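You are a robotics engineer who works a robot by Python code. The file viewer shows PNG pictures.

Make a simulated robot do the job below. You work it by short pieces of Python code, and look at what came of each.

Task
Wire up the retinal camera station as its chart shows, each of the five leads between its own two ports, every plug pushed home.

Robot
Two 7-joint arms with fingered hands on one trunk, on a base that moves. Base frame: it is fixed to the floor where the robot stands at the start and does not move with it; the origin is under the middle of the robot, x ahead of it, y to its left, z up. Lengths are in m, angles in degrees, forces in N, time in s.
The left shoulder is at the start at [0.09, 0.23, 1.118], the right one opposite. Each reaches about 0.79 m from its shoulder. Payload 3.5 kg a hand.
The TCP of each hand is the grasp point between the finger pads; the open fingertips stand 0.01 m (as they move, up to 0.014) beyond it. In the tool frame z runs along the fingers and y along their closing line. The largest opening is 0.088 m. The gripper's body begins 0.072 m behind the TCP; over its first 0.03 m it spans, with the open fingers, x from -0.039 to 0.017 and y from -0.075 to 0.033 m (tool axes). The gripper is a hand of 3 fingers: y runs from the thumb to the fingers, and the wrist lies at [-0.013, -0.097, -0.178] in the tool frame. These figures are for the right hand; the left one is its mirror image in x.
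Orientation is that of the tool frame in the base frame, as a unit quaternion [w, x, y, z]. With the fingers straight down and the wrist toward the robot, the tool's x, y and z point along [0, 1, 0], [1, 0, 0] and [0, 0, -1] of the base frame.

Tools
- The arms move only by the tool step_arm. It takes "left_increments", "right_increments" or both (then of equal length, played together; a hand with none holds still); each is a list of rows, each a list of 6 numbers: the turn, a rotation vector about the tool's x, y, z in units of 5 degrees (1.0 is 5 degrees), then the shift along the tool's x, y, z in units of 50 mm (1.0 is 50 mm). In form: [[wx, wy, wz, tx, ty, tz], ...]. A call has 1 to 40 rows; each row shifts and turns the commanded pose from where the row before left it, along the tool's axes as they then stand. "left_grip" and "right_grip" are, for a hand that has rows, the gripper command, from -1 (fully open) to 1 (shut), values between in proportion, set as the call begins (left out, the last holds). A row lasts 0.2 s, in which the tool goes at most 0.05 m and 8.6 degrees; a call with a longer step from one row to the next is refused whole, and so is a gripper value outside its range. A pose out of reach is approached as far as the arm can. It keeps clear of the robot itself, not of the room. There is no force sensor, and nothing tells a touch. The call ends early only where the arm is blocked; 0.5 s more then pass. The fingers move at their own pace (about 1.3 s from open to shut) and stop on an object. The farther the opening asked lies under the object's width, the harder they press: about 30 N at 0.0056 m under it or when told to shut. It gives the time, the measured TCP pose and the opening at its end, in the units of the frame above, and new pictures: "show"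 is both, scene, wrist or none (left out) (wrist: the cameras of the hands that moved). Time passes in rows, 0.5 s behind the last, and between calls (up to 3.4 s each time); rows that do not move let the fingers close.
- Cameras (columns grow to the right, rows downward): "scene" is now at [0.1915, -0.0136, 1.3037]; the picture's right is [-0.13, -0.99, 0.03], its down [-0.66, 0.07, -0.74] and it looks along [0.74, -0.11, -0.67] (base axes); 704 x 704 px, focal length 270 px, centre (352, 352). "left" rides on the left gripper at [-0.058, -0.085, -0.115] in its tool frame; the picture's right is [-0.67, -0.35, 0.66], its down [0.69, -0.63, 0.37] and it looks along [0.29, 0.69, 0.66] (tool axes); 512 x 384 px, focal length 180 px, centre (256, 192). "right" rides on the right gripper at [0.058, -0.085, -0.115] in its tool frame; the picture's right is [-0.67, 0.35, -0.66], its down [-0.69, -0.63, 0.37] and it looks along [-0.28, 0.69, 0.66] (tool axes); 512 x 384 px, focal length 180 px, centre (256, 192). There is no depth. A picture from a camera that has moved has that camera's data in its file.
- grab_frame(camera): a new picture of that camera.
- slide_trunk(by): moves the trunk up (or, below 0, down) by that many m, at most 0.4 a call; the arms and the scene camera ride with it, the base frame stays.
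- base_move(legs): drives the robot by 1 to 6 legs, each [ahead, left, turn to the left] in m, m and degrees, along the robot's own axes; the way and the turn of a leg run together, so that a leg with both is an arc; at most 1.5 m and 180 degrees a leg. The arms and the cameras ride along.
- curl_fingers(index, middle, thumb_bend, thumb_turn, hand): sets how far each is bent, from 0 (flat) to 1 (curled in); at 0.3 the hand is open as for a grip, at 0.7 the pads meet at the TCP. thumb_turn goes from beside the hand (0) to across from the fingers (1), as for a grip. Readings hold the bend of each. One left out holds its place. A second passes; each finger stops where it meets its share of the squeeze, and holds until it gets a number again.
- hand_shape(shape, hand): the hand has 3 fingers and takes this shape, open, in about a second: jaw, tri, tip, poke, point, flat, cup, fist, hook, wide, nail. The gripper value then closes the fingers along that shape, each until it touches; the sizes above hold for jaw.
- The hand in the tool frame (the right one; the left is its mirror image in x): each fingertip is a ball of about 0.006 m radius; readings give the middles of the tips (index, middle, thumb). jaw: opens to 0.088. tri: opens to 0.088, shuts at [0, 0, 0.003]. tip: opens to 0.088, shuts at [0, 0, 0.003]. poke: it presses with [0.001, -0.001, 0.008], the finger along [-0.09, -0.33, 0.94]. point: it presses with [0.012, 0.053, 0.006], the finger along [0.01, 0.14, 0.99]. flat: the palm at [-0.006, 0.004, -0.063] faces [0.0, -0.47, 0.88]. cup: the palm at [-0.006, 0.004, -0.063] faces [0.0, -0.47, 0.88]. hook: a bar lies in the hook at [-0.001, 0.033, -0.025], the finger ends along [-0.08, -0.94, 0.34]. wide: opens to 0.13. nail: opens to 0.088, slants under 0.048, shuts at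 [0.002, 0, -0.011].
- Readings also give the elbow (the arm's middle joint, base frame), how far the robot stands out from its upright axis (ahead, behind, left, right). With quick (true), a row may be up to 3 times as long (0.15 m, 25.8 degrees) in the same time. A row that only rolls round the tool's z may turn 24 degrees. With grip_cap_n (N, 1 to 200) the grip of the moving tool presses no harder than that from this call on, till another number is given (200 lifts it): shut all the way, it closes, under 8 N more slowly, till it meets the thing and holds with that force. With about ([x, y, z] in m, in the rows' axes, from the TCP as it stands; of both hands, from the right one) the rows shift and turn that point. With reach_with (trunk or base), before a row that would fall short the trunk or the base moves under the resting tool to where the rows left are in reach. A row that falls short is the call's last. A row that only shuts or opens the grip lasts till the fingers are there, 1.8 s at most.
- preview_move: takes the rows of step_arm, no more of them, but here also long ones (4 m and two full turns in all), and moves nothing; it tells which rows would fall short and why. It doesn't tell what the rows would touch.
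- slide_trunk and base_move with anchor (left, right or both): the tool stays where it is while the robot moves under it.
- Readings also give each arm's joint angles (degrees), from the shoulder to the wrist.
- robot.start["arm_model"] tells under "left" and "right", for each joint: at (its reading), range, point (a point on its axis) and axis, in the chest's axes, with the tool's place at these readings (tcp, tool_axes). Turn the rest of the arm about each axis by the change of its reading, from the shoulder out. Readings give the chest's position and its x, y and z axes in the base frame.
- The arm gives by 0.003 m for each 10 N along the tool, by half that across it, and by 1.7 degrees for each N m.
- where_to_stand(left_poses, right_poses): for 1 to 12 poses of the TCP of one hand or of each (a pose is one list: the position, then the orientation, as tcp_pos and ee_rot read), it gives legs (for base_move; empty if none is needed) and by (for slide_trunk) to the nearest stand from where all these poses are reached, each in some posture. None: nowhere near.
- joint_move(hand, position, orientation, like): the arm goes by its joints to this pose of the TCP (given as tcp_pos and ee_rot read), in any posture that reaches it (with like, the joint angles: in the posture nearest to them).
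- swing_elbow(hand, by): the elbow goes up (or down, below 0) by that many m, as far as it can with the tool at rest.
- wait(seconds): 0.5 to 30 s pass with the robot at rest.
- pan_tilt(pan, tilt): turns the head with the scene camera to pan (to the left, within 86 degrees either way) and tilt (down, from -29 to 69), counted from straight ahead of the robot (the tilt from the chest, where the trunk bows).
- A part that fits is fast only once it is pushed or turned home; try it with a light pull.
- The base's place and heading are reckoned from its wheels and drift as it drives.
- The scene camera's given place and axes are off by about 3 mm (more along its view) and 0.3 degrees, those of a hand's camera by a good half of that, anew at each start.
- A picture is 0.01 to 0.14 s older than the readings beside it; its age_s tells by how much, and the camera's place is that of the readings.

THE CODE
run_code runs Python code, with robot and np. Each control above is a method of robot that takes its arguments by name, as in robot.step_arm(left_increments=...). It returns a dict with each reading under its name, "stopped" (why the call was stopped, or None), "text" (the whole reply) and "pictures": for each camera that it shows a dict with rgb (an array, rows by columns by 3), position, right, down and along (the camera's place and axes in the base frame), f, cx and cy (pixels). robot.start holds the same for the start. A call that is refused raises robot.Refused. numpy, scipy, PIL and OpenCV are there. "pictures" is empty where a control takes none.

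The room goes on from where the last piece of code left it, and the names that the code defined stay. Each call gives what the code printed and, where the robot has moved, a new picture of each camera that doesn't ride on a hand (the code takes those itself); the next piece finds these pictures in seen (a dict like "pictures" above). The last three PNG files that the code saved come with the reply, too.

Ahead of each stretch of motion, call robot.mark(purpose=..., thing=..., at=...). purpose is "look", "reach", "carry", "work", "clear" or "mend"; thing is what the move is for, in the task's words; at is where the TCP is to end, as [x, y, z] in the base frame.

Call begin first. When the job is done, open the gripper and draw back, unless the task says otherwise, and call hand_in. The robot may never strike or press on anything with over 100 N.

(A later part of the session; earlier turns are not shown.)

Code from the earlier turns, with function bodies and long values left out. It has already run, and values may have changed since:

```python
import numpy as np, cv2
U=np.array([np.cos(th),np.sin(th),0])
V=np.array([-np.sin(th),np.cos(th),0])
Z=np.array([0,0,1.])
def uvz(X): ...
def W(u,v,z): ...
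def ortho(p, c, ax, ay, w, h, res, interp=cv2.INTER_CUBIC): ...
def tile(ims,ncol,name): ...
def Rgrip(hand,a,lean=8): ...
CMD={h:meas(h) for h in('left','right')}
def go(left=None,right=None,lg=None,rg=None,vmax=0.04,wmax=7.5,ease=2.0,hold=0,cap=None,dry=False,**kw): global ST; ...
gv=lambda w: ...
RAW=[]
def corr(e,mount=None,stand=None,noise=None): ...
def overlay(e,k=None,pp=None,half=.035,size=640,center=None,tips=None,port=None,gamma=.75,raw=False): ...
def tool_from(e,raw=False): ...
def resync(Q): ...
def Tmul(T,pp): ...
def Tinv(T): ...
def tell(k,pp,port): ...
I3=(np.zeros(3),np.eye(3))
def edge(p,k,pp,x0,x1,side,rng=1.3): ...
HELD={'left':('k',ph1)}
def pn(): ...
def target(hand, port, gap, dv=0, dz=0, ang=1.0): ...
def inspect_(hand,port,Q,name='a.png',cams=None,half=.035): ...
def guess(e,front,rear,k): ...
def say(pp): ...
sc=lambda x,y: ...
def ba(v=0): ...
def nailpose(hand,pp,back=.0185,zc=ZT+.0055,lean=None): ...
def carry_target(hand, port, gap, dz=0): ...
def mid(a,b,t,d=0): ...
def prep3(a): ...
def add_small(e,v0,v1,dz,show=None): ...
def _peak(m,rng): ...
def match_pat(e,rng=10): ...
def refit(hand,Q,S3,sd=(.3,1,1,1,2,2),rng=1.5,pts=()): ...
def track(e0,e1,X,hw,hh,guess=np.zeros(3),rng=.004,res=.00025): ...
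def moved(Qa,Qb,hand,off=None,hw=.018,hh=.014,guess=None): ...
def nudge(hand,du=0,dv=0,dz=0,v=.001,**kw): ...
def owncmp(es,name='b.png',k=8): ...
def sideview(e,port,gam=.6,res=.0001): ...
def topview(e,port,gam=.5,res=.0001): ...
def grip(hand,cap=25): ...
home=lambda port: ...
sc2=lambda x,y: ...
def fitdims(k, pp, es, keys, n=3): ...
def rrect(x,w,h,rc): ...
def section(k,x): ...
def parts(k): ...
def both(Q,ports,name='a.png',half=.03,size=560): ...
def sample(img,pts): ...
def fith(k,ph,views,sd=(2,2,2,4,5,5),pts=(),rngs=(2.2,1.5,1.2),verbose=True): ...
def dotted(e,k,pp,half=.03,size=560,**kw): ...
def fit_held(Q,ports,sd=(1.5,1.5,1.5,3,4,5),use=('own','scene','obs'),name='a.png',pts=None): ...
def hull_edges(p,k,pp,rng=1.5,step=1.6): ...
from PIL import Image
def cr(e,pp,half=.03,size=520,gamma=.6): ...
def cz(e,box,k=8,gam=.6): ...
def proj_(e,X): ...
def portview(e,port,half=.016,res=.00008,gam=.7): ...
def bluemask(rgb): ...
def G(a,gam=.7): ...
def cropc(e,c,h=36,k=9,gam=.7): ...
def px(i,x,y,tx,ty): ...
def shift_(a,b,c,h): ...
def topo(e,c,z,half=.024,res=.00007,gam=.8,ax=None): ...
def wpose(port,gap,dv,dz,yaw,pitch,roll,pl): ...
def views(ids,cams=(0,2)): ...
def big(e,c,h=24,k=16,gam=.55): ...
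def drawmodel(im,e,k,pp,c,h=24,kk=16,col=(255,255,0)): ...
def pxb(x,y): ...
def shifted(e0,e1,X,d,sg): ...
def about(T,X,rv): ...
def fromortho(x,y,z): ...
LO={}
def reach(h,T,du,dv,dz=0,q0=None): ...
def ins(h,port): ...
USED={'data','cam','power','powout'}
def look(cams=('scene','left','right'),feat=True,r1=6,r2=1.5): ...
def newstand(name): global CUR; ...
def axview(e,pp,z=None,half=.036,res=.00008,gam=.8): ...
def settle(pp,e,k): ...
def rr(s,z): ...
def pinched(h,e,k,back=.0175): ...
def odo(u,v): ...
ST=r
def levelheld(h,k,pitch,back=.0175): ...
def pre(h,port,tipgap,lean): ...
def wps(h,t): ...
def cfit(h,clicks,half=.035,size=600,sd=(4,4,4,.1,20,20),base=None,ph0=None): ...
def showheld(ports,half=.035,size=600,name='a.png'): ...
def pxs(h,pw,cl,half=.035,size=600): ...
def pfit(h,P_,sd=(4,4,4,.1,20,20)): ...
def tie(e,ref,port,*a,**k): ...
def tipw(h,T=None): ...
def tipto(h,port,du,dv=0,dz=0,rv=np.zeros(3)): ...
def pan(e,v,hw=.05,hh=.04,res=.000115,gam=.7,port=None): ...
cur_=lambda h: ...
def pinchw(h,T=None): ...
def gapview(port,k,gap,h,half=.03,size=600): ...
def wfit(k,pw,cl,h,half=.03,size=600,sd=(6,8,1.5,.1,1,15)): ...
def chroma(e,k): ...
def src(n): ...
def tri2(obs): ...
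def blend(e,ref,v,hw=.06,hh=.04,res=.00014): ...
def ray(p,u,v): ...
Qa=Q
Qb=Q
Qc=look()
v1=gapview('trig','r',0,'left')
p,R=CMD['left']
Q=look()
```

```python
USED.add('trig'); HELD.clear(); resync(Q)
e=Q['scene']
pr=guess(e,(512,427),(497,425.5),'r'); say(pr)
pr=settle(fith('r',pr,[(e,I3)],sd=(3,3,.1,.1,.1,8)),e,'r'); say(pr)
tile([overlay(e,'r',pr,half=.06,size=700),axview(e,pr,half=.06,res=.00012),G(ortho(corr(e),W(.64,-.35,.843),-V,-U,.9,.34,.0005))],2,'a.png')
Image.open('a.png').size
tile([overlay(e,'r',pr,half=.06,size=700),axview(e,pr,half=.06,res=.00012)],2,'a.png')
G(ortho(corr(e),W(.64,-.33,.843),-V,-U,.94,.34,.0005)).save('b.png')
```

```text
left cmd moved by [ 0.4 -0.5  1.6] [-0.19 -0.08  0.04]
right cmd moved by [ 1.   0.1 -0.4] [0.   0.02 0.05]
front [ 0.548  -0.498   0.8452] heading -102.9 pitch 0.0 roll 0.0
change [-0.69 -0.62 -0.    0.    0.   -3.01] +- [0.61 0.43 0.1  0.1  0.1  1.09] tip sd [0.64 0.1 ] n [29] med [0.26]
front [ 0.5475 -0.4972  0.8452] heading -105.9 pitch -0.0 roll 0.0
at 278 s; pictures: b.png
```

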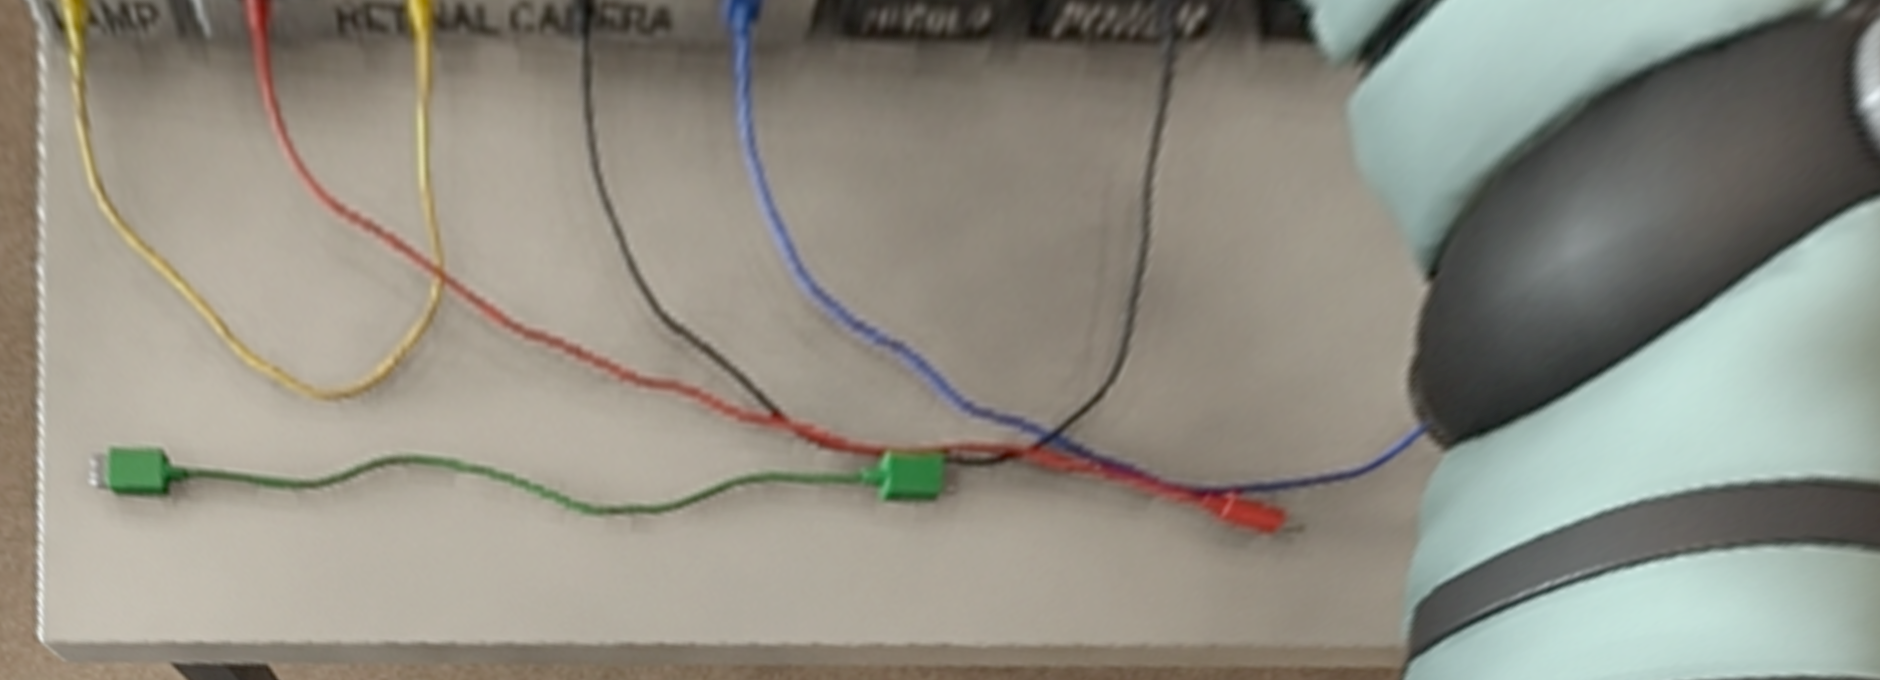

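```python
LO['rR']=pr
Tp=nailpose('right',pr,back=.0175,zc=.8445,lean=19)
hov=(Tp[0]+.028*Z,Tp[1])
pl,Rl=CMD['left']; p0,R0=CMD['right']
upL=(pl+.045*Z-.022*U,Rl)
obsL=(W(.757,-.162,.910),Rgrip('left',U,15))
r1_=(W(.72,-.21,.935),mid((p0,R0),hov,.1)[1]); r2_=(W(.62,-.40,.925),mid((p0,R0),hov,.68)[1])
go(left=[upL,(W(.745,-.08,.93),obsL[1]),obsL],right=[r1_,r2_,hov,Tp],dry=True)
Tq=ins('right','trigout')
go(right=[r1_,r2_,hov,Tp,hov,(W(.63,-.42,.915),mid(hov,Tq,.5)[1]),Tq],dry=True)
```

```text
18 every row is in reach
left fingertips at the last pose, as now bent (base frame): [[0.769, -0.066, 0.918], [0.767, -0.054, 0.955], [0.766, -0.048, 0.919]]
right fingertips at the last pose, as now bent (base frame): [[0.631, -0.402, 0.842], [0.61, -0.398, 0.873], [0.594, -0.397, 0.844]]
33 every row is in reach
right fingertips at the last pose, as now bent (base frame): [[0.806, -0.192, 0.881], [0.808, -0.213, 0.913], [0.811, -0.228, 0.884]]
at 278 s; pictures: scene
```

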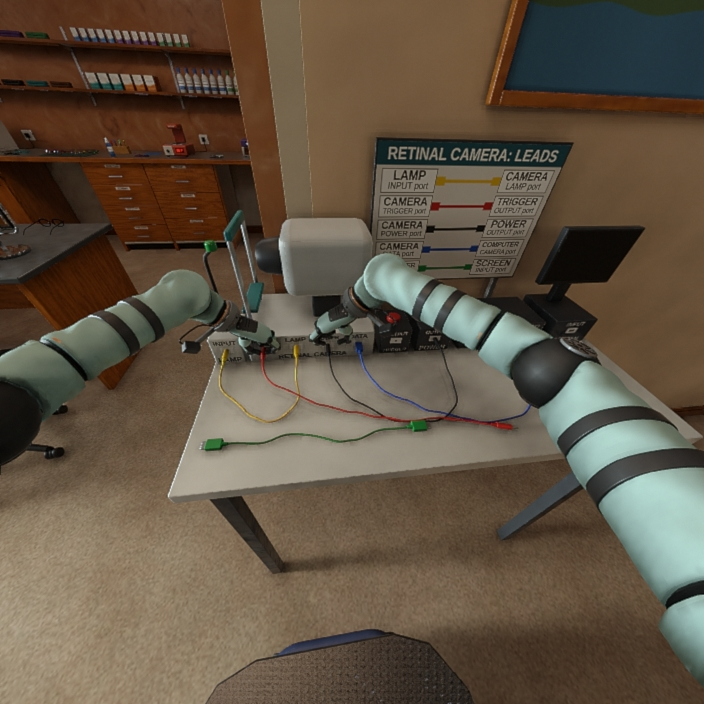

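```python
robot.mark(purpose='clear',thing='red lead at CAMERA TRIGGER port',at=upL[0].tolist())
go(left=[CMD['left']],lg=gv(.024),cap=20,hold=2,ease=0)
go(left=[upL],right=[r1_],vmax=.022,ease=1)
Q1=look(r1=8,r2=3); Q=Q1; v1=gapview('trig','r',0,'left')
robot.mark(purpose='reach',thing='red lead (right plug)',at=Tp[0].tolist())
go(left=[(W(.745,-.08,.928),obsL[1]),obsL],right=[r2_,hov],rg=gv(.021),vmax=.04,wmax=7.5)
Q=look(r1=8,r2=3); ba(2)
tile(v1,3,'b.png')
tile([overlay(Q[c],'r',pr,half=.03,size=600) for c in ('right','left','scene')]+[axview(Q['right'],pr,res=.00012),G(Q['right']['raw']['rgb']),G(Q['left']['raw']['rgb'])],3,'a.png')
```

```text
left uvz [ 0.7763 -0.0023  0.8741] err [-1.   0.5 -0.5] rot [-0.1 -0.2  0.2] w 0.0235 q [ 87  40 -66  52 133 -71 -57]
right uvz [ 0.7554 -0.1577  0.9082] err [-1.3  0.1  0.6] rot [-0.  -0.1 -0.2] w 0.0239 q [ 87  36 -58  62 118 -72 -38]
t 279.8 stopped None
left uvz [ 0.754  -0.0029  0.9195] err [-1.3 -0.1 -0.1] rot [-0.1 -0.2  0.2] w 0.0235 q [ 91  48 -69  64 134 -70 -49]
right uvz [ 0.7212 -0.2087  0.9341] err [ 1.2  1.3 -0.9] rot [ 0.4 -0.4 -0.2] w 0.0239 q [ 86  52 -61  85 111 -66 -18]
t 281.9 stopped None
266 scene 42 0 ['trigout(0.1,-0.4)', 'printer(-0.0,-0.0)']
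267 left 6 5 []
268 right 0 9 ['trigout(-0.5,-1.9)']
left uvz [ 0.757 -0.162  0.909] err [-0.  0. -1.] rot [ 0.4 -0.5  0.2] w 0.0235 q [ 98  26 -73  51 125 -63 -40]
right uvz [ 0.5506 -0.4841  0.8619] err [-0.2  1.6 -0.6] rot [ 0.2 -0.3 -0.3] w 0.0219 q [ 72  91 -74 133  73 -98 110]
t 285.9 stopped None
269 scene 48 0 ['trigout(-0.0,0.2)', 'printer(-0.2,-0.2)', 'video(-0.1,-0.2)', 'screen(-0.1,-0.1)']
270 left 9 13 ['trigout(-1.5,-0.7)']
271 right 12 28 ['printer(-1.8,1.2)']
270 s116 left 23 rms 0.03 [ 0.4  0.5 -0.2 -1.6 -0.2  0.5]
271 s116 right 41 rms 0.03 [-1.2  1.7 -0.7  0.4  0.8  0.7]
at 286 s; pictures: scene, b.png, a.png
```

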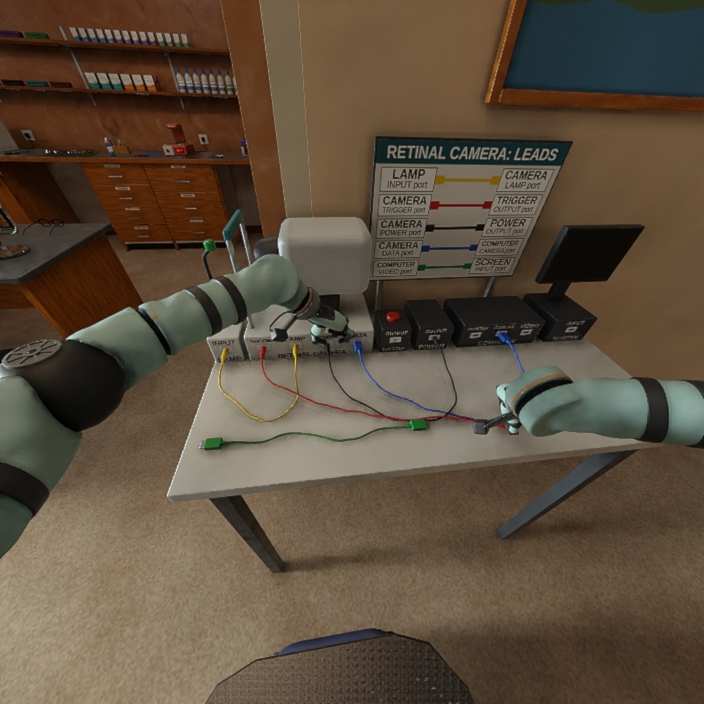

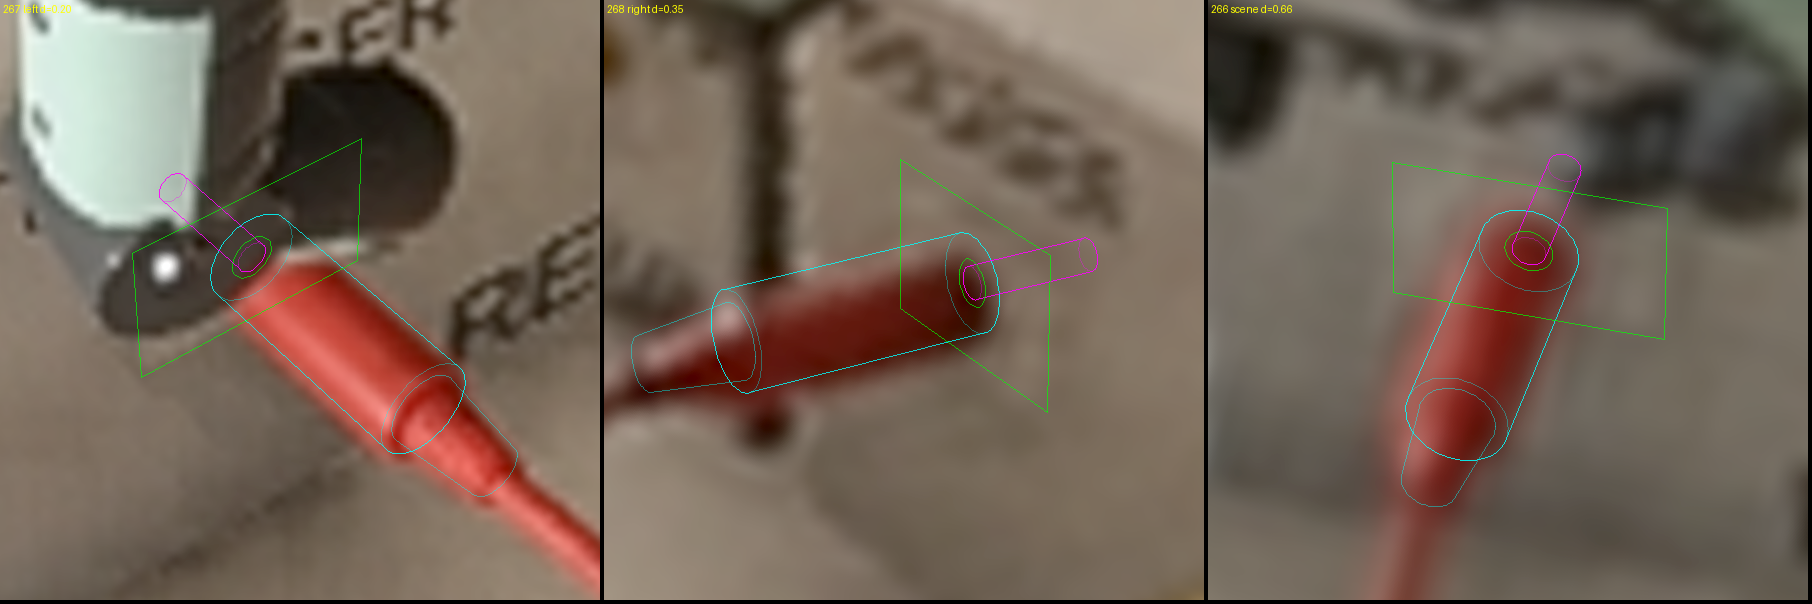

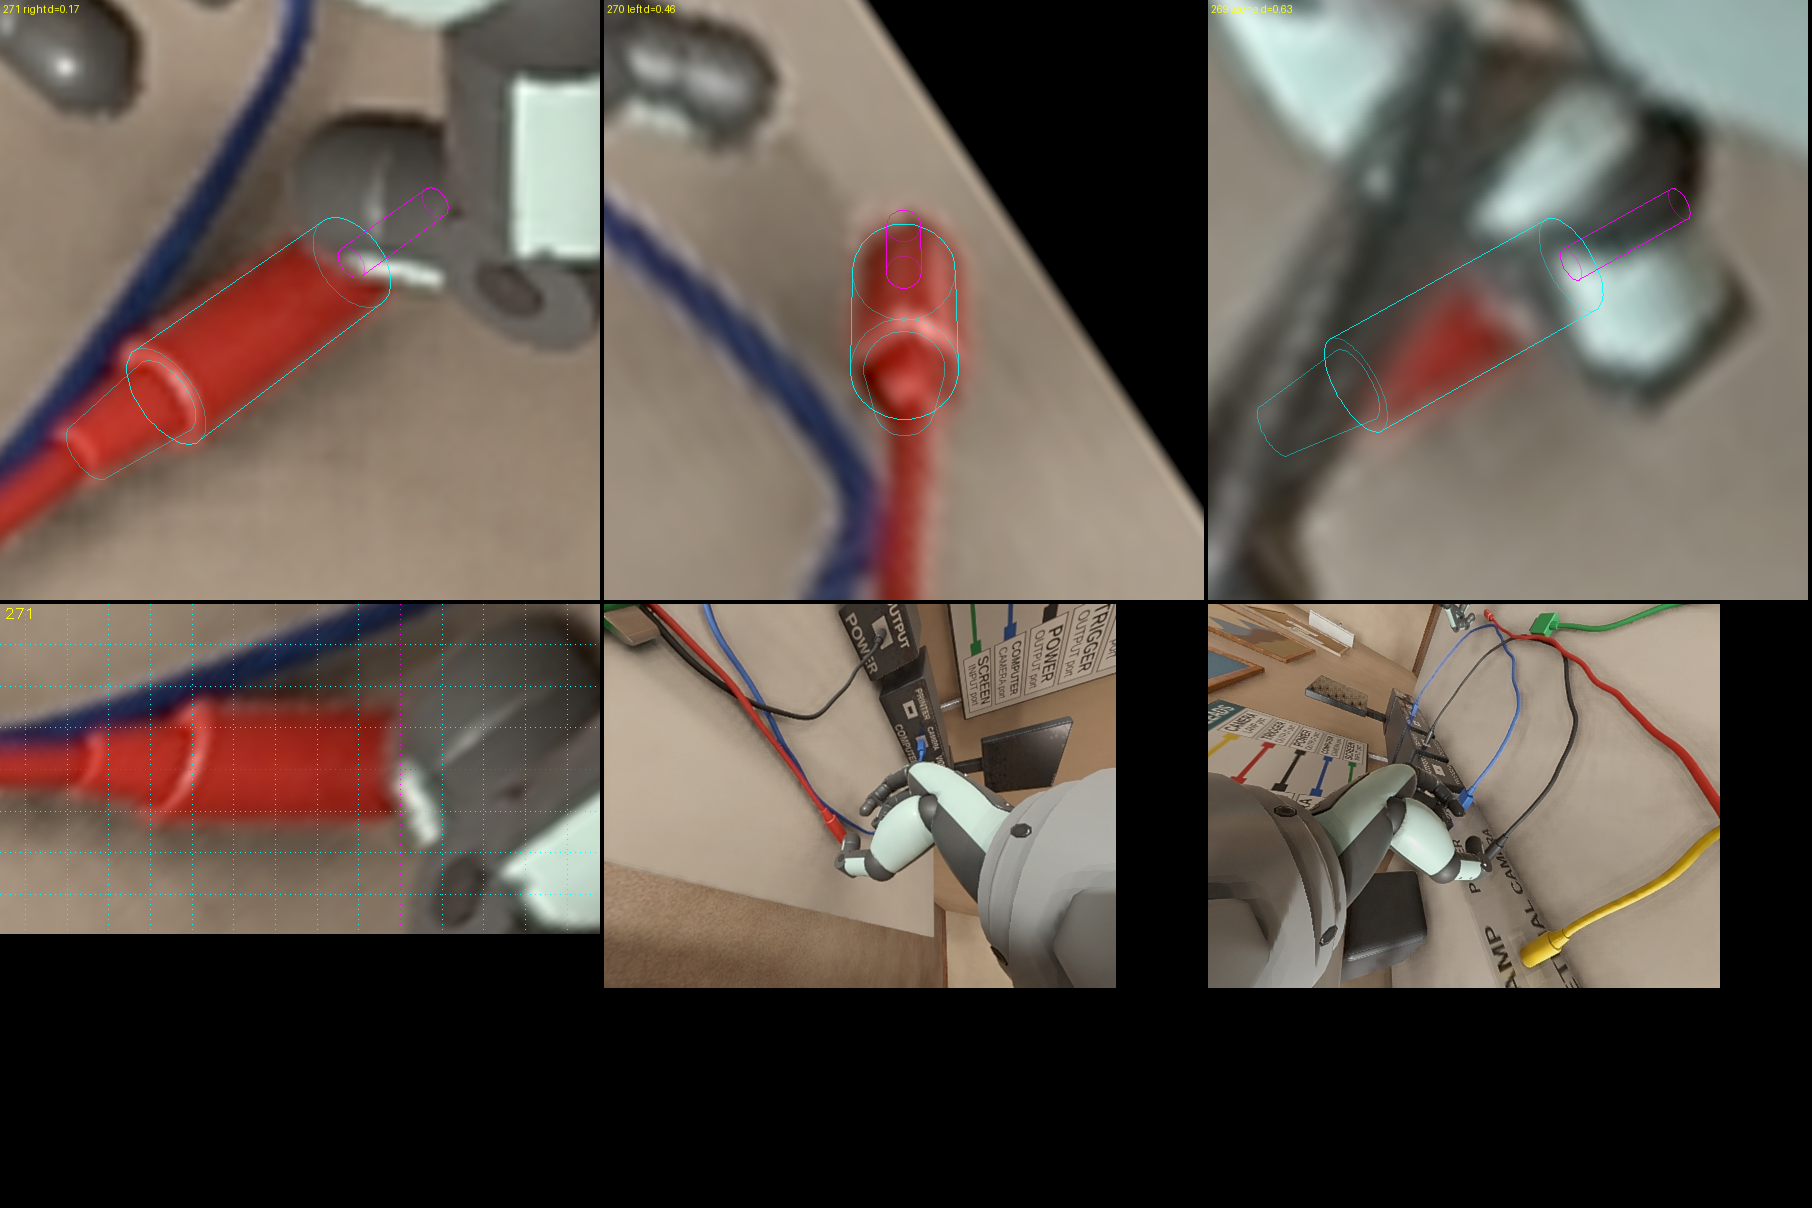

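```python
pr=fith('r',LO['rR'],[(Q['right'],I3),(Q['left'],I3)],sd=(1.5,1.5,.4,.1,1,3)); say(pr); LO['rR']=pr
resync(Q)
Tp=nailpose('right',pr,back=.0178,zc=.8445,lean=19)
tp=np.array(ST['right_fingertips']); 
inpl=lambda T:np.round(((T[0]+tp@T[1].T)[[0,2]]-pr[0])@pr[1]*1e3,1).tolist()
y=pr[1][:,1]; print('y axis',uvz(y),inpl(Tp),inpl(CMD['right']))
iy=inpl(Tp)[0][1]*1e-3
Ta=(Tp[0]+(.013-iy)*y+.0075*Z,Tp[1]); Tb=(Tp[0]+(.0055-iy)*y+.006*Z,Tp[1]); Tc=(Tp[0]+(.005-iy)*y,Tp[1])
print(inpl(Ta),inpl(Tb),inpl(Tc),uvz(Tc[0]))
Tq=ins('right','trigout')
go(right=[Ta,Tb,Tc,(Tc[0]+.025*Z,Tc[1]),(W(.60,-.43,.915),mid(hov,Tq,.4)[1]),(W(.70,-.33,.90),mid(hov,Tq,.95)[1]),Tq],dry=True)
```

```text
change [-1.64 -0.55  1.28  0.   -0.01 -0.59] +- [0.52 0.22 0.29 0.1  0.88 0.8 ] tip sd [0.34 0.4 ] n [41, 15] med [0.36, 0.37]
front [ 0.5475 -0.4954  0.8465] heading -106.5 pitch 0.0 roll 0.0
left cmd moved by [ 0.   0.8 -1.7] [ 0.32 -0.31  0.02]
right cmd moved by [ 1.   1.2 -1.6] [ 0.27 -0.25 -0.07]
y axis [ 0.9586 -0.2847  0.    ] [[-17.1, 17.4, -2.4], [-17.0, -16.3, -2.2]] [[-16.7, 18.3, 24.1], [-16.3, -15.4, 24.1]]
[[-17.1, 13.0, 5.1], [-17.0, -20.7, 5.3]] [[-17.1, 5.5, 3.6], [-17.0, -28.2, 3.8]] [[-17.1, 5.0, -2.4], [-17.0, -28.7, -2.2]] [ 0.539  -0.4802  0.8345]
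20 every row is in reach
right fingertips at the last pose, as now bent (base frame): [[0.805, -0.194, 0.883], [0.808, -0.215, 0.912], [0.81, -0.228, 0.883]]
at 286 s; pictures: scene
```

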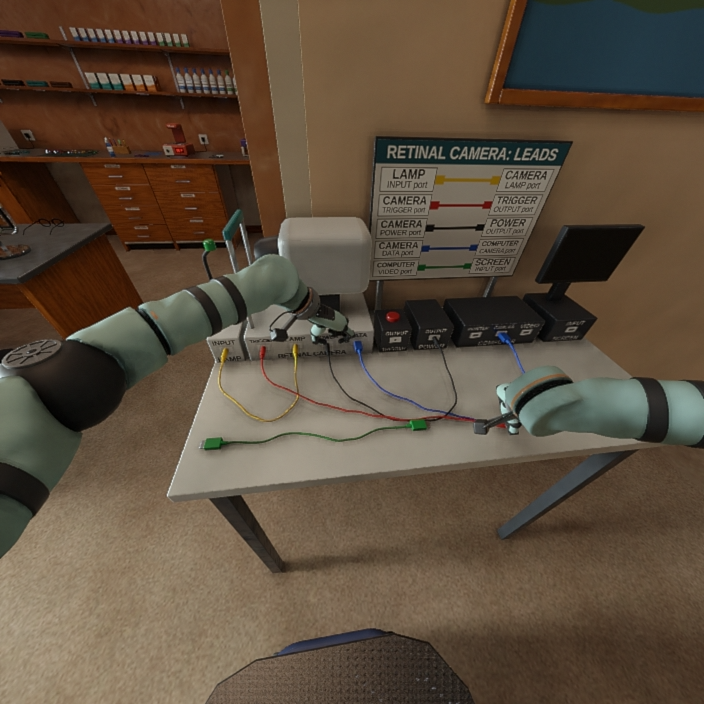

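```python
go(right=[Ta],vmax=.012,ease=1)
go(right=[Tb],vmax=.004,ease=0)
Q=look(); ba(2)
T=tool_from(Q['right']); tp=np.array(ST['right_fingertips']); tw=T[0]+tp@T[1].T
print(inpl(T))
tile([overlay(Q[c],'r',pr,half=.035,size=600,tips=tw[[0,2]]) for c in ('right','left','scene')],3,'a.png')
```

```text
left uvz [ 0.7572 -0.1619  0.9087] err [ 0.1 -0.7  0.4] rot [ 0.1 -0.2  0.2] w 0.0235 q [ 97  25 -73  50 125 -63 -41]
right uvz [ 0.5463 -0.4819  0.8425] err [-0.5  0.6  0.5] rot [ 0.1 -0.3 -0.1] w 0.0219 q [ 71  89 -78 133  69 -98 113]
t 286.8 stopped None
left uvz [ 0.7569 -0.1619  0.909 ] err [-0.2 -0.7  0.7] rot [-0.  -0.1  0.1] w 0.0235 q [ 97  25 -73  50 125 -63 -41]
right uvz [ 0.5381 -0.4785  0.8407] err [-1.4  1.8  0.2] rot [ 0.1 -0.3 -0.1] w 0.022 q [ 70  90 -78 134  69 -99 115]
t 287.5 stopped None
272 scene 48 0 ['trigout(-0.1,-0.2)', 'printer(-0.2,-0.2)', 'video(-0.0,-0.2)', 'screen(-0.2,-0.1)']
273 left 9 13 ['trigout(-1.5,-0.8)']
274 right 10 27 ['printer(0.2,-0.6)']
273 s118 left 23 rms 0.03 [ 0.4  0.5 -0.2 -1.6 -0.1  0.5]
274 s118 right 38 rms 0.04 [ 0.3 -0.1  0.2  0.1 -0.8 -0.7]
[[-17.6, 5.0, 4.6], [-17.4, -28.7, 4.6]]
at 288 s; pictures: scene, a.png
```

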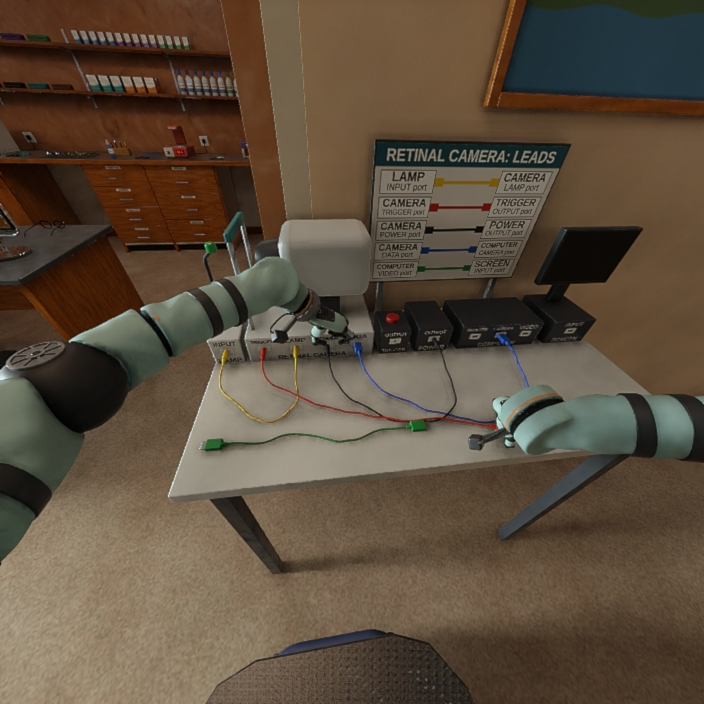

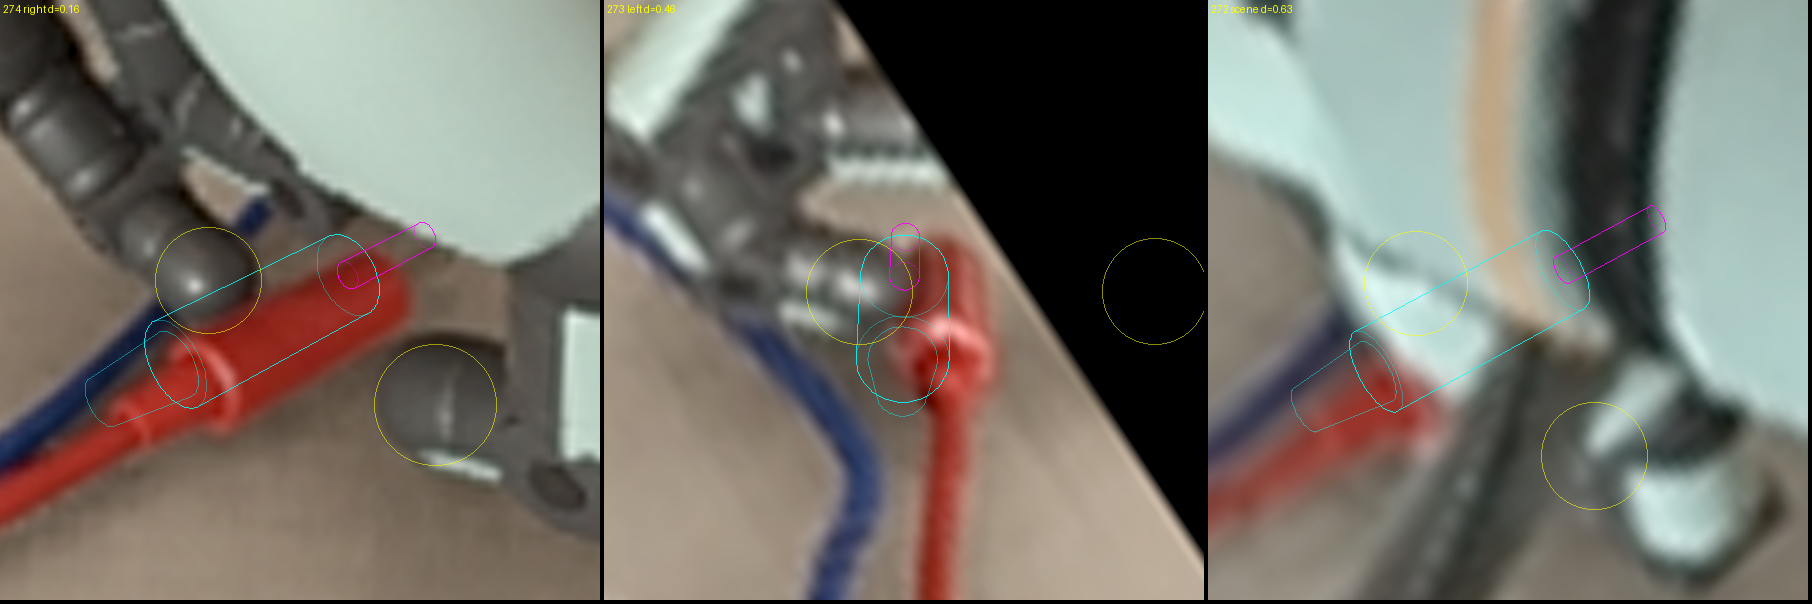

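```python
Tc=(Tc[0]-.002*y,Tc[1])
go(right=[Tc],vmax=.004,ease=0)
go(right=[CMD['right']],rg=1,cap=5,hold=4,ease=0)
Q=look(); ba(2)
pw=pinched('right',Q['right'],'r',back=.0175)
T=tool_from(Q['right']); tp=np.array(ST['right_fingertips']); tw=T[0]+tp@T[1].T
pw=(np.r_[pw[0][:2],.8463],pw[1])
pw=fith('r',pw,[(Q['right'],I3),(Q['left'],I3)],sd=(2,2,1,.1,3,6)); say(pw)
print('tips in plug frame',np.round((tw[[0,2]]-pw[0])@pw[1]*1e3,1), tw[:,2])
tile([overlay(Q[c],'r',pw,half=.035,size=600,tips=tw[[0,2]]) for c in ('right','left','scene')],3,'a.png')
```

```text
left uvz [ 0.7566 -0.1618  0.9092] err [-0.4 -0.7  0.9] rot [-0.  -0.1  0.1] w 0.0235 q [ 97  25 -73  50 125 -63 -41]
right uvz [ 0.535  -0.4789  0.8367] err [-2.1  0.7  2.2] rot [-0.  -0.3 -0.1] w 0.0222 q [ 69  89 -78 134  68 -99 116]
t 288.4 stopped None
left uvz [ 0.757  -0.1619  0.9089] err [-0.  -0.7  0.6] rot [-0.  -0.1  0.1] w 0.0235 q [ 97  25 -73  50 125 -63 -41]
right uvz [ 0.5354 -0.4786  0.8365] err [-1.7  1.   2. ] rot [ 0.2 -0.3 -0. ] w 0.009 q [ 69  89 -78 134  68 -99 116]
t 289.9 stopped None
275 scene 48 0 ['trigout(-0.1,-0.2)', 'printer(-0.1,-0.2)', 'video(0.0,-0.2)', 'screen(-0.1,-0.1)']
276 left 10 13 ['trigout(-1.6,-0.7)']
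277 right 9 25 ['printer(0.1,-0.6)']
276 s120 left 24 rms 0.03 [ 0.5  0.6 -0.3 -1.5 -0.   0.5]
277 s120 right 35 rms 0.03 [ 0.1 -0.1  0.5  1.2 -0.6 -0. ]
change [ 1.07 -0.49  0.1  -0.    4.41  4.01] +- [0.41 0.33 0.35 0.1  1.34 1.46] tip sd [0.59 0.57] n [38, 3] med [0.51, 0.65]
front [ 0.5323 -0.4894  0.8464] heading -102.6 pitch -4.4 roll 0.2
tips in plug frame [[-17.6  12.3  -2.1]
 [-19.2  -8.7  -0.9]] [0.8457 0.8796 0.847 ]
at 290 s; pictures: scene, a.png
```

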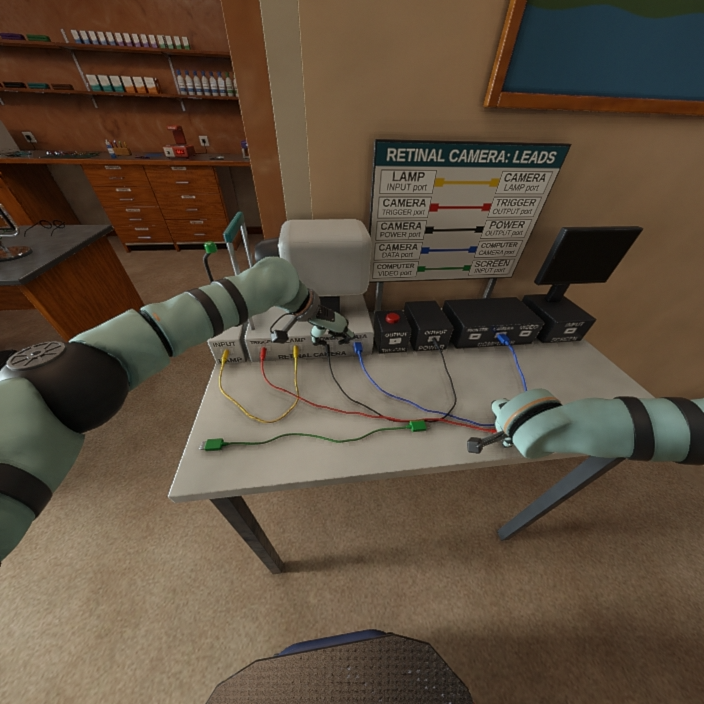

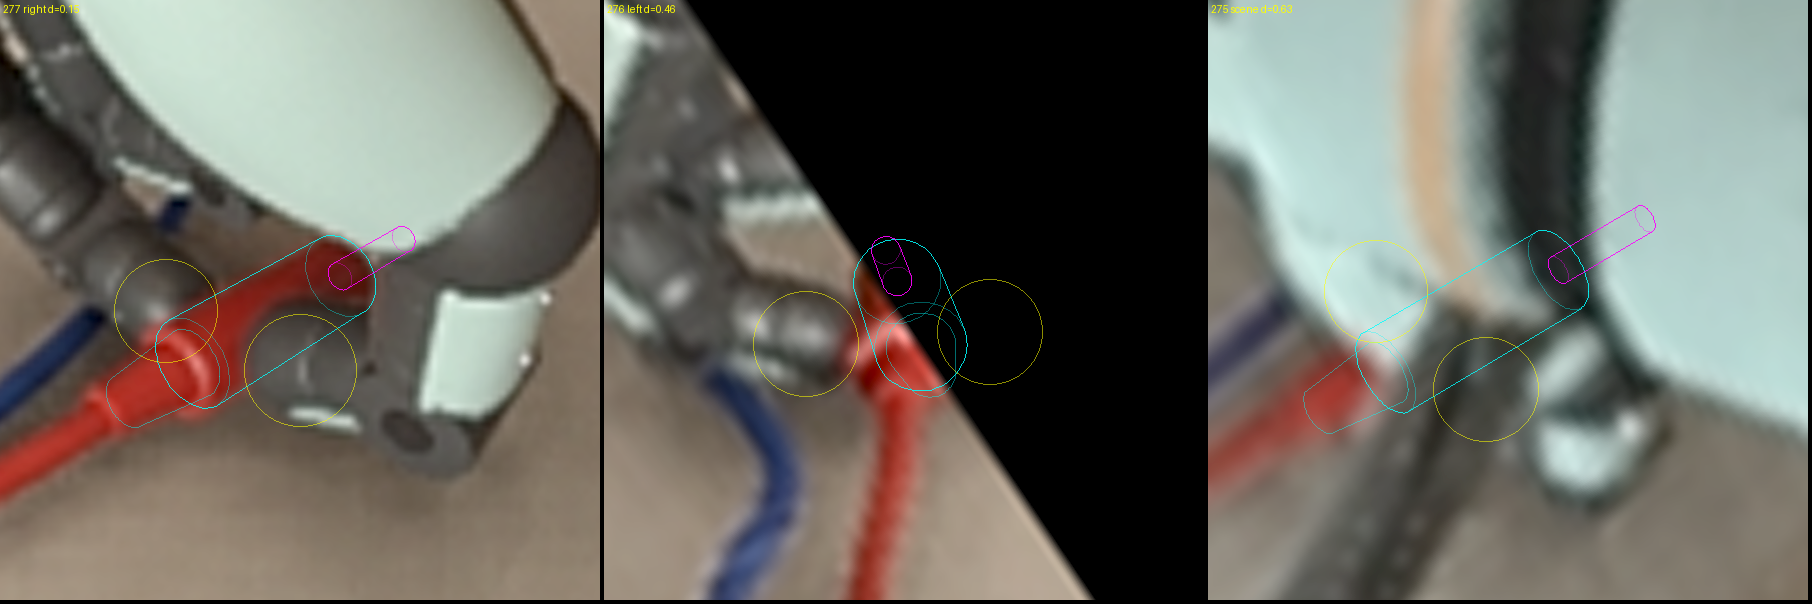

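```python
pw=pinched('right',Q['right'],'r',back=.0165); pw=(np.r_[pw[0][:2],.8465],pw[1])
T=tool_from(Q['right']); HELD['right']=('r',Tmul(Tinv(T),pw))
resync(Q)
p0,R0=CMD['right']
Tq=pre('right','trigout',.018,19)
w0=(p0+.024*Z,R0)
w1=(W(.585,-.475,.905),mid((p0,R0),Tq,.18)[1])
w2=(W(.665,-.425,.92),mid((p0,R0),Tq,.52)[1])
w3=(W(.712,-.345,.90),mid((p0,R0),Tq,.88)[1])
go(right=[w0,w1,w2,w3,Tq],dry=True)
robot.mark(purpose='carry',thing='red lead to TRIGGER OUTPUT port',at=Tq[0].tolist())
go(right=[w0],rg=1,cap=13,vmax=.008,ease=0)
if ST['right_grip_width']>.004:
    go(right=[w1,w2,w3,Tq],vmax=.025,wmax=6.5)
Q=look(); ba(2)
showheld({'right':'trigout'},half=.03)
```

```text
left cmd moved by [-0.   0.1 -0. ] [-0.    0.01 -0.  ]
right cmd moved by [-0.1  1.5  1.8] [ 0.29 -0.3  -0.  ]
17 every row is in reach
right fingertips at the last pose, as now bent (base frame): [[0.776, -0.206, 0.878], [0.776, -0.218, 0.913], [0.779, -0.226, 0.88]]
left uvz [ 0.757  -0.1618  0.9091] err [ 0.  -0.6  0.8] rot [ 0.1 -0.2  0.2] w 0.0235 q [ 97  25 -73  50 125 -63 -41]
right uvz [ 0.5373 -0.4766  0.8594] err [ 0.3  1.5 -0.9] rot [-0.2  0.1  0. ] w 0.006 q [  72   91  -76  136   72 -100  114]
t 291.0 stopped None
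left uvz [ 0.7571 -0.1616  0.9093] err [ 0.  -0.4  1. ] rot [ 0.1 -0.2  0.2] w 0.0235 q [ 98  26 -74  51 126 -62 -40]
right uvz [ 0.7458 -0.3183  0.8698] err [-1.  -0.8 -2.5] rot [-0.1  0.2 -0.1] w 0.0053 q [ 77  57 -61  72 129 -66 -58]
t 295.3 stopped None
278 scene 48 0 []
279 left 8 13 ['trigout(-1.3,-0.7)']
280 right 0 5 []
279 s122 left 22 rms 0.03 [ 0.3  0.5 -0.1 -1.4 -0.1  0.6]
280 s122 right 5 rms 0.03 [ 0.6 -0.5  0.3  0.5 -0.1 -0.6]
right tip-port mm [-18.18  -2.18  -2.76] yaw -0.1 pitch 0.2 roll -0.4
   tips in plug frame [[-16.3, 7.5, -1.4], [-16.1, -9.0, 0.4]]
at 295 s; pictures: scene, a.png
```

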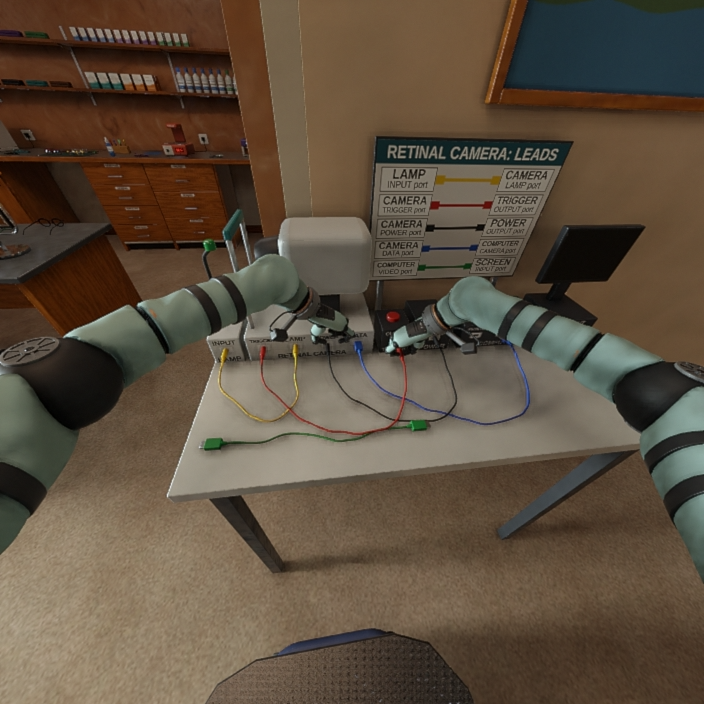

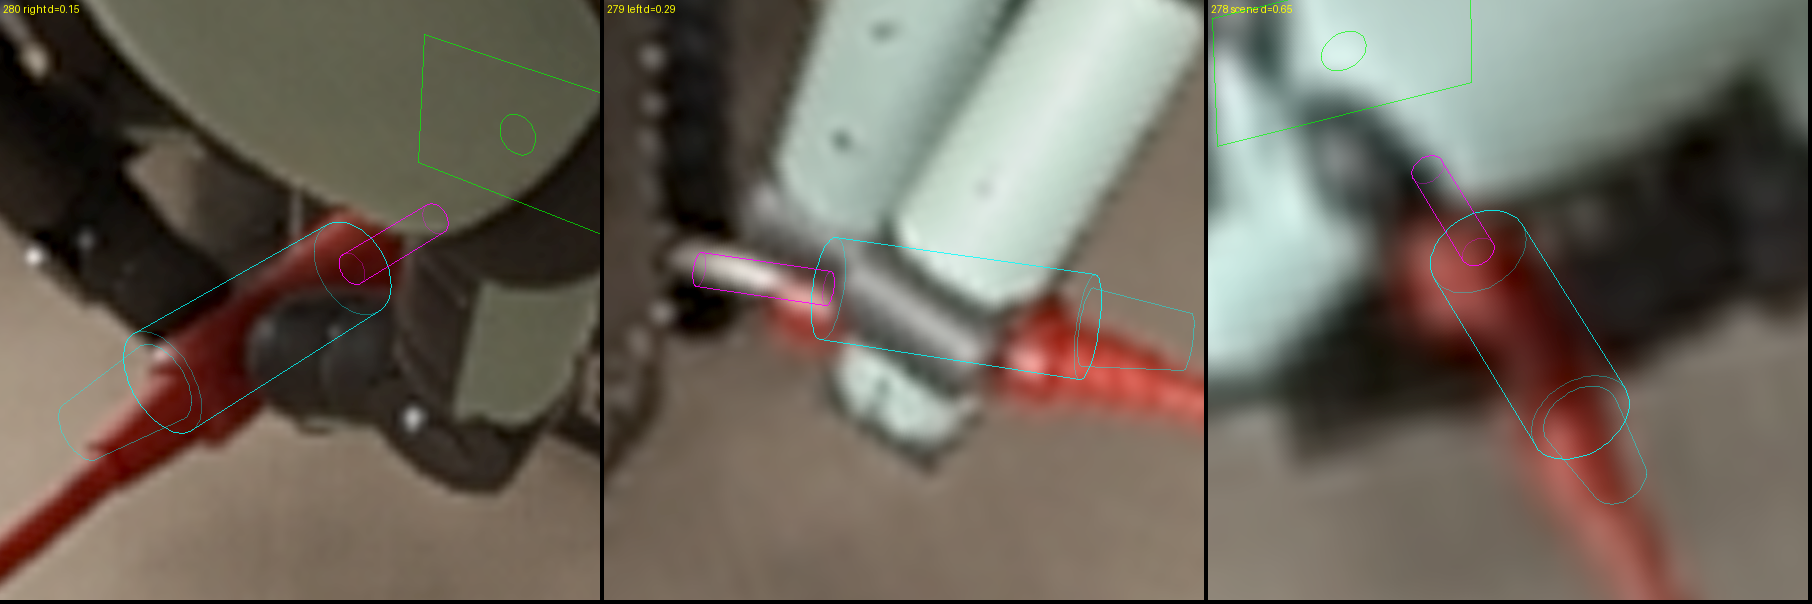

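```python
pw0=cur_('right')
P_=pxs('right',pw0,[('own',-27,(186,402),.7),('own',-37,(103,467),.7),('own',0,(362,255),1.5),('obs',14,(68,258),.6),('obs',0,(186,290),.8),('obs',-27,(446,350),.8),('obs',-37,(546,380),1.),('scene',0,(250,268),.6),('scene',-27,(350,425),.6)],half=.03)
pfit('right',P_); tell('r',cur_('right'),'trigout')
k,ph=HELD['right']; T=tool_from(Q['right'])
ph2=fith('r',ph,[(Q['right'],T),(Q['scene'],T),(Q['left'],T)],sd=(1,1,1,.1,3,3),pts=[(e,T,X,px,sg*1.5) for e,X,px,sg in P_]); HELD['right']=('r',ph2)
showheld({'right':'trigout'},half=.03)
refs=[i for i,e in enumerate(RAW) if 'trigout' in e['obs'] and e['cam']!='scene']
print([(i,RAW[i]['cam'],uvz(corr(RAW[i])['position']).round(2).tolist()) for i in refs])
tile([pan(Q['right'],-.33,.07,.04,.00016),pan(Q['left'],-.33,.07,.04,.00016),pan(RAW[227],-.33,.07,.04,.00016),pan(RAW[236],-.33,.07,.04,.00016)],2,'b.png')
```

```text
change [ 2.71  1.15 -0.33 -0.   -7.91  1.4 ] +- [0.49 0.85 0.71 0.1  1.51 1.96] tip sd [1.26 0.99] n [] med []
res px [[0.0, -0.3], [0.5, 0.6], [-0.3, -0.2], [-0.0, 0.1], [0.4, -0.5], [0.8, -0.1], [0.6, -0.1], [0.2, -1.1], [0.2, 0.3]]
tip-port mm [-15.61  -0.68  -1.16] yaw 1.4 pitch 8.1 roll -0.5
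change [ 0.45  0.08 -0.34 -0.    1.59  0.81] +- [0.26 0.31 0.34 0.1  0.68 0.68] tip sd [0.45 0.49] n [15, 6, 18] med [0.78, 0.91, 0.36]
right tip-port mm [-15.08  -0.39  -1.83] yaw 2.2 pitch 6.5 roll -0.6
   tips in plug frame [[-19.2, 7.0, 1.4], [-19.4, -9.5, 3.1]]
[(1, 'left', [0.39, -0.06, 1.36]), (2, 'right', [0.27, -0.38, 1.36]), (4, 'left', [0.58, -0.43, 1.36]), (5, 'right', [0.5, -0.76, 1.36]), (7, 'left', [0.63, -0.34, 1.03]), (9, 'left', [0.63, -0.34, 0.97]), (11, 'left', [0.63, -0.34, 0.97]), (13, 'left', [0.63, -0.34, 0.98]), (29, 'left', [0.69, -0.07, 1.01]), (32, 'left', [0.7, -0.07, 1.0]), (35, 'left', [0.7, -0.07, 1.0]), (38, 'left', [0.7, -0.07, 1.0]), (39, 'right', [0.6, -0.57, 0.98]), (41, 'left', [0.7, -0.07, 1.0]), (44, 'left', [0.7, -0.07, 1.0]), (48, 'left', [0.7, -0.07, 1.0]), (51, 'left', [0.7, -0.07, 1.0]), (54, 'left', [0.7, -0.07, 1.0]), (57, 'left', [0.7, -0.07, 1.0]), (60, 'left', [0.7, -0.07, 1.0]), (63, 'left', [0.7, -0.07, 1.0]), (66, 'left', [0.7, -0.07, 1.0]), (69, 'left', [0.7, -0.07, 1.0]), (75, 'left', [0.7, -0.07, 1.0]), (78, 'left', [0.66, -0.07, 0.96]), (79, 'right', [0.68, -0.5, 1.02]), (80, 'left', [0.66, -0.07, 0.93]), (81, 'left', [0.66, -0.07, 0.93]), (83, 'left', [0.65, -0.07, 0.96]), (84, 'right', [0.68, -0.5, 1.02]), (86, 'left', [0.67, -0.06, 0.96]), (87, 'right', [0.68, -0.5, 1.02]), (89, 'left', [0.68, -0.07, 0.96]), (92, 'left', [0.68, -0.06, 0.96]), (95, 'left', [0.68, -0.06, 0.96]), (96, 'right', [0.68, -0.5, 1.02]), (98, 'left', [0.6, -0.3, 1.01]), (102, 'left', [0.6, -0.3, 1.01]), (104, 'left', [0.59, -0.31, 0.93]), (107, 'right', [0.65, -0.68, 0.97]), (110, 'right', [0.67, -0.67, 0.98]), (113, 'right', [0.67, -0.67, 0.97]), (116, 'right', [0.67, -0.67, 0.97]), (119, 'right', [0.67, -0.67, 0.97]), (125, 'right', [0.67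, -0.67, 0.97]), (128, 'right', [0.67, -0.67, 0.97]), (131, 'right', [0.67, -0.67, 0.97]), (137, 'right', [0.68, -0.68, 0.97]), (143, 'right', [0.69, -0.68, 0.97]), (146, 'right', [0.69, -0.68, 0.97]), (152, 'right', [0.66, -0.68, 1.02]), (157, 'left', [0.45, -0.33, 0.96]), (160, 'left', [0.46, -0.33, 0.93]), (163, 'left', [0.46, -0.33, 0.93]), (166, 'left', [0.47, -0.33, 1.01]), (170, 'right', [0.46, -0.25, 1.01]), (227, 'left', [0.5, -0.27, 0.96]), (230, 'left', [0.5, -0.27, 0.93]), (233, 'left', [0.5, -0.27, 0.93]), (236, 'left', [0.5, -0.27, 0.95]), (268, 'right', [0.62, -0.28, 1.03]), (270, 'left', [0.67, -0.08, 1.01]), (273, 'left', [0.67, -0.08, 1.01]), (276, 'left', [0.67, -0.08, 1.01]), (279, 'left', [0.67, -0.08, 1.01])]
at 295 s; pictures: a.png, b.png
```

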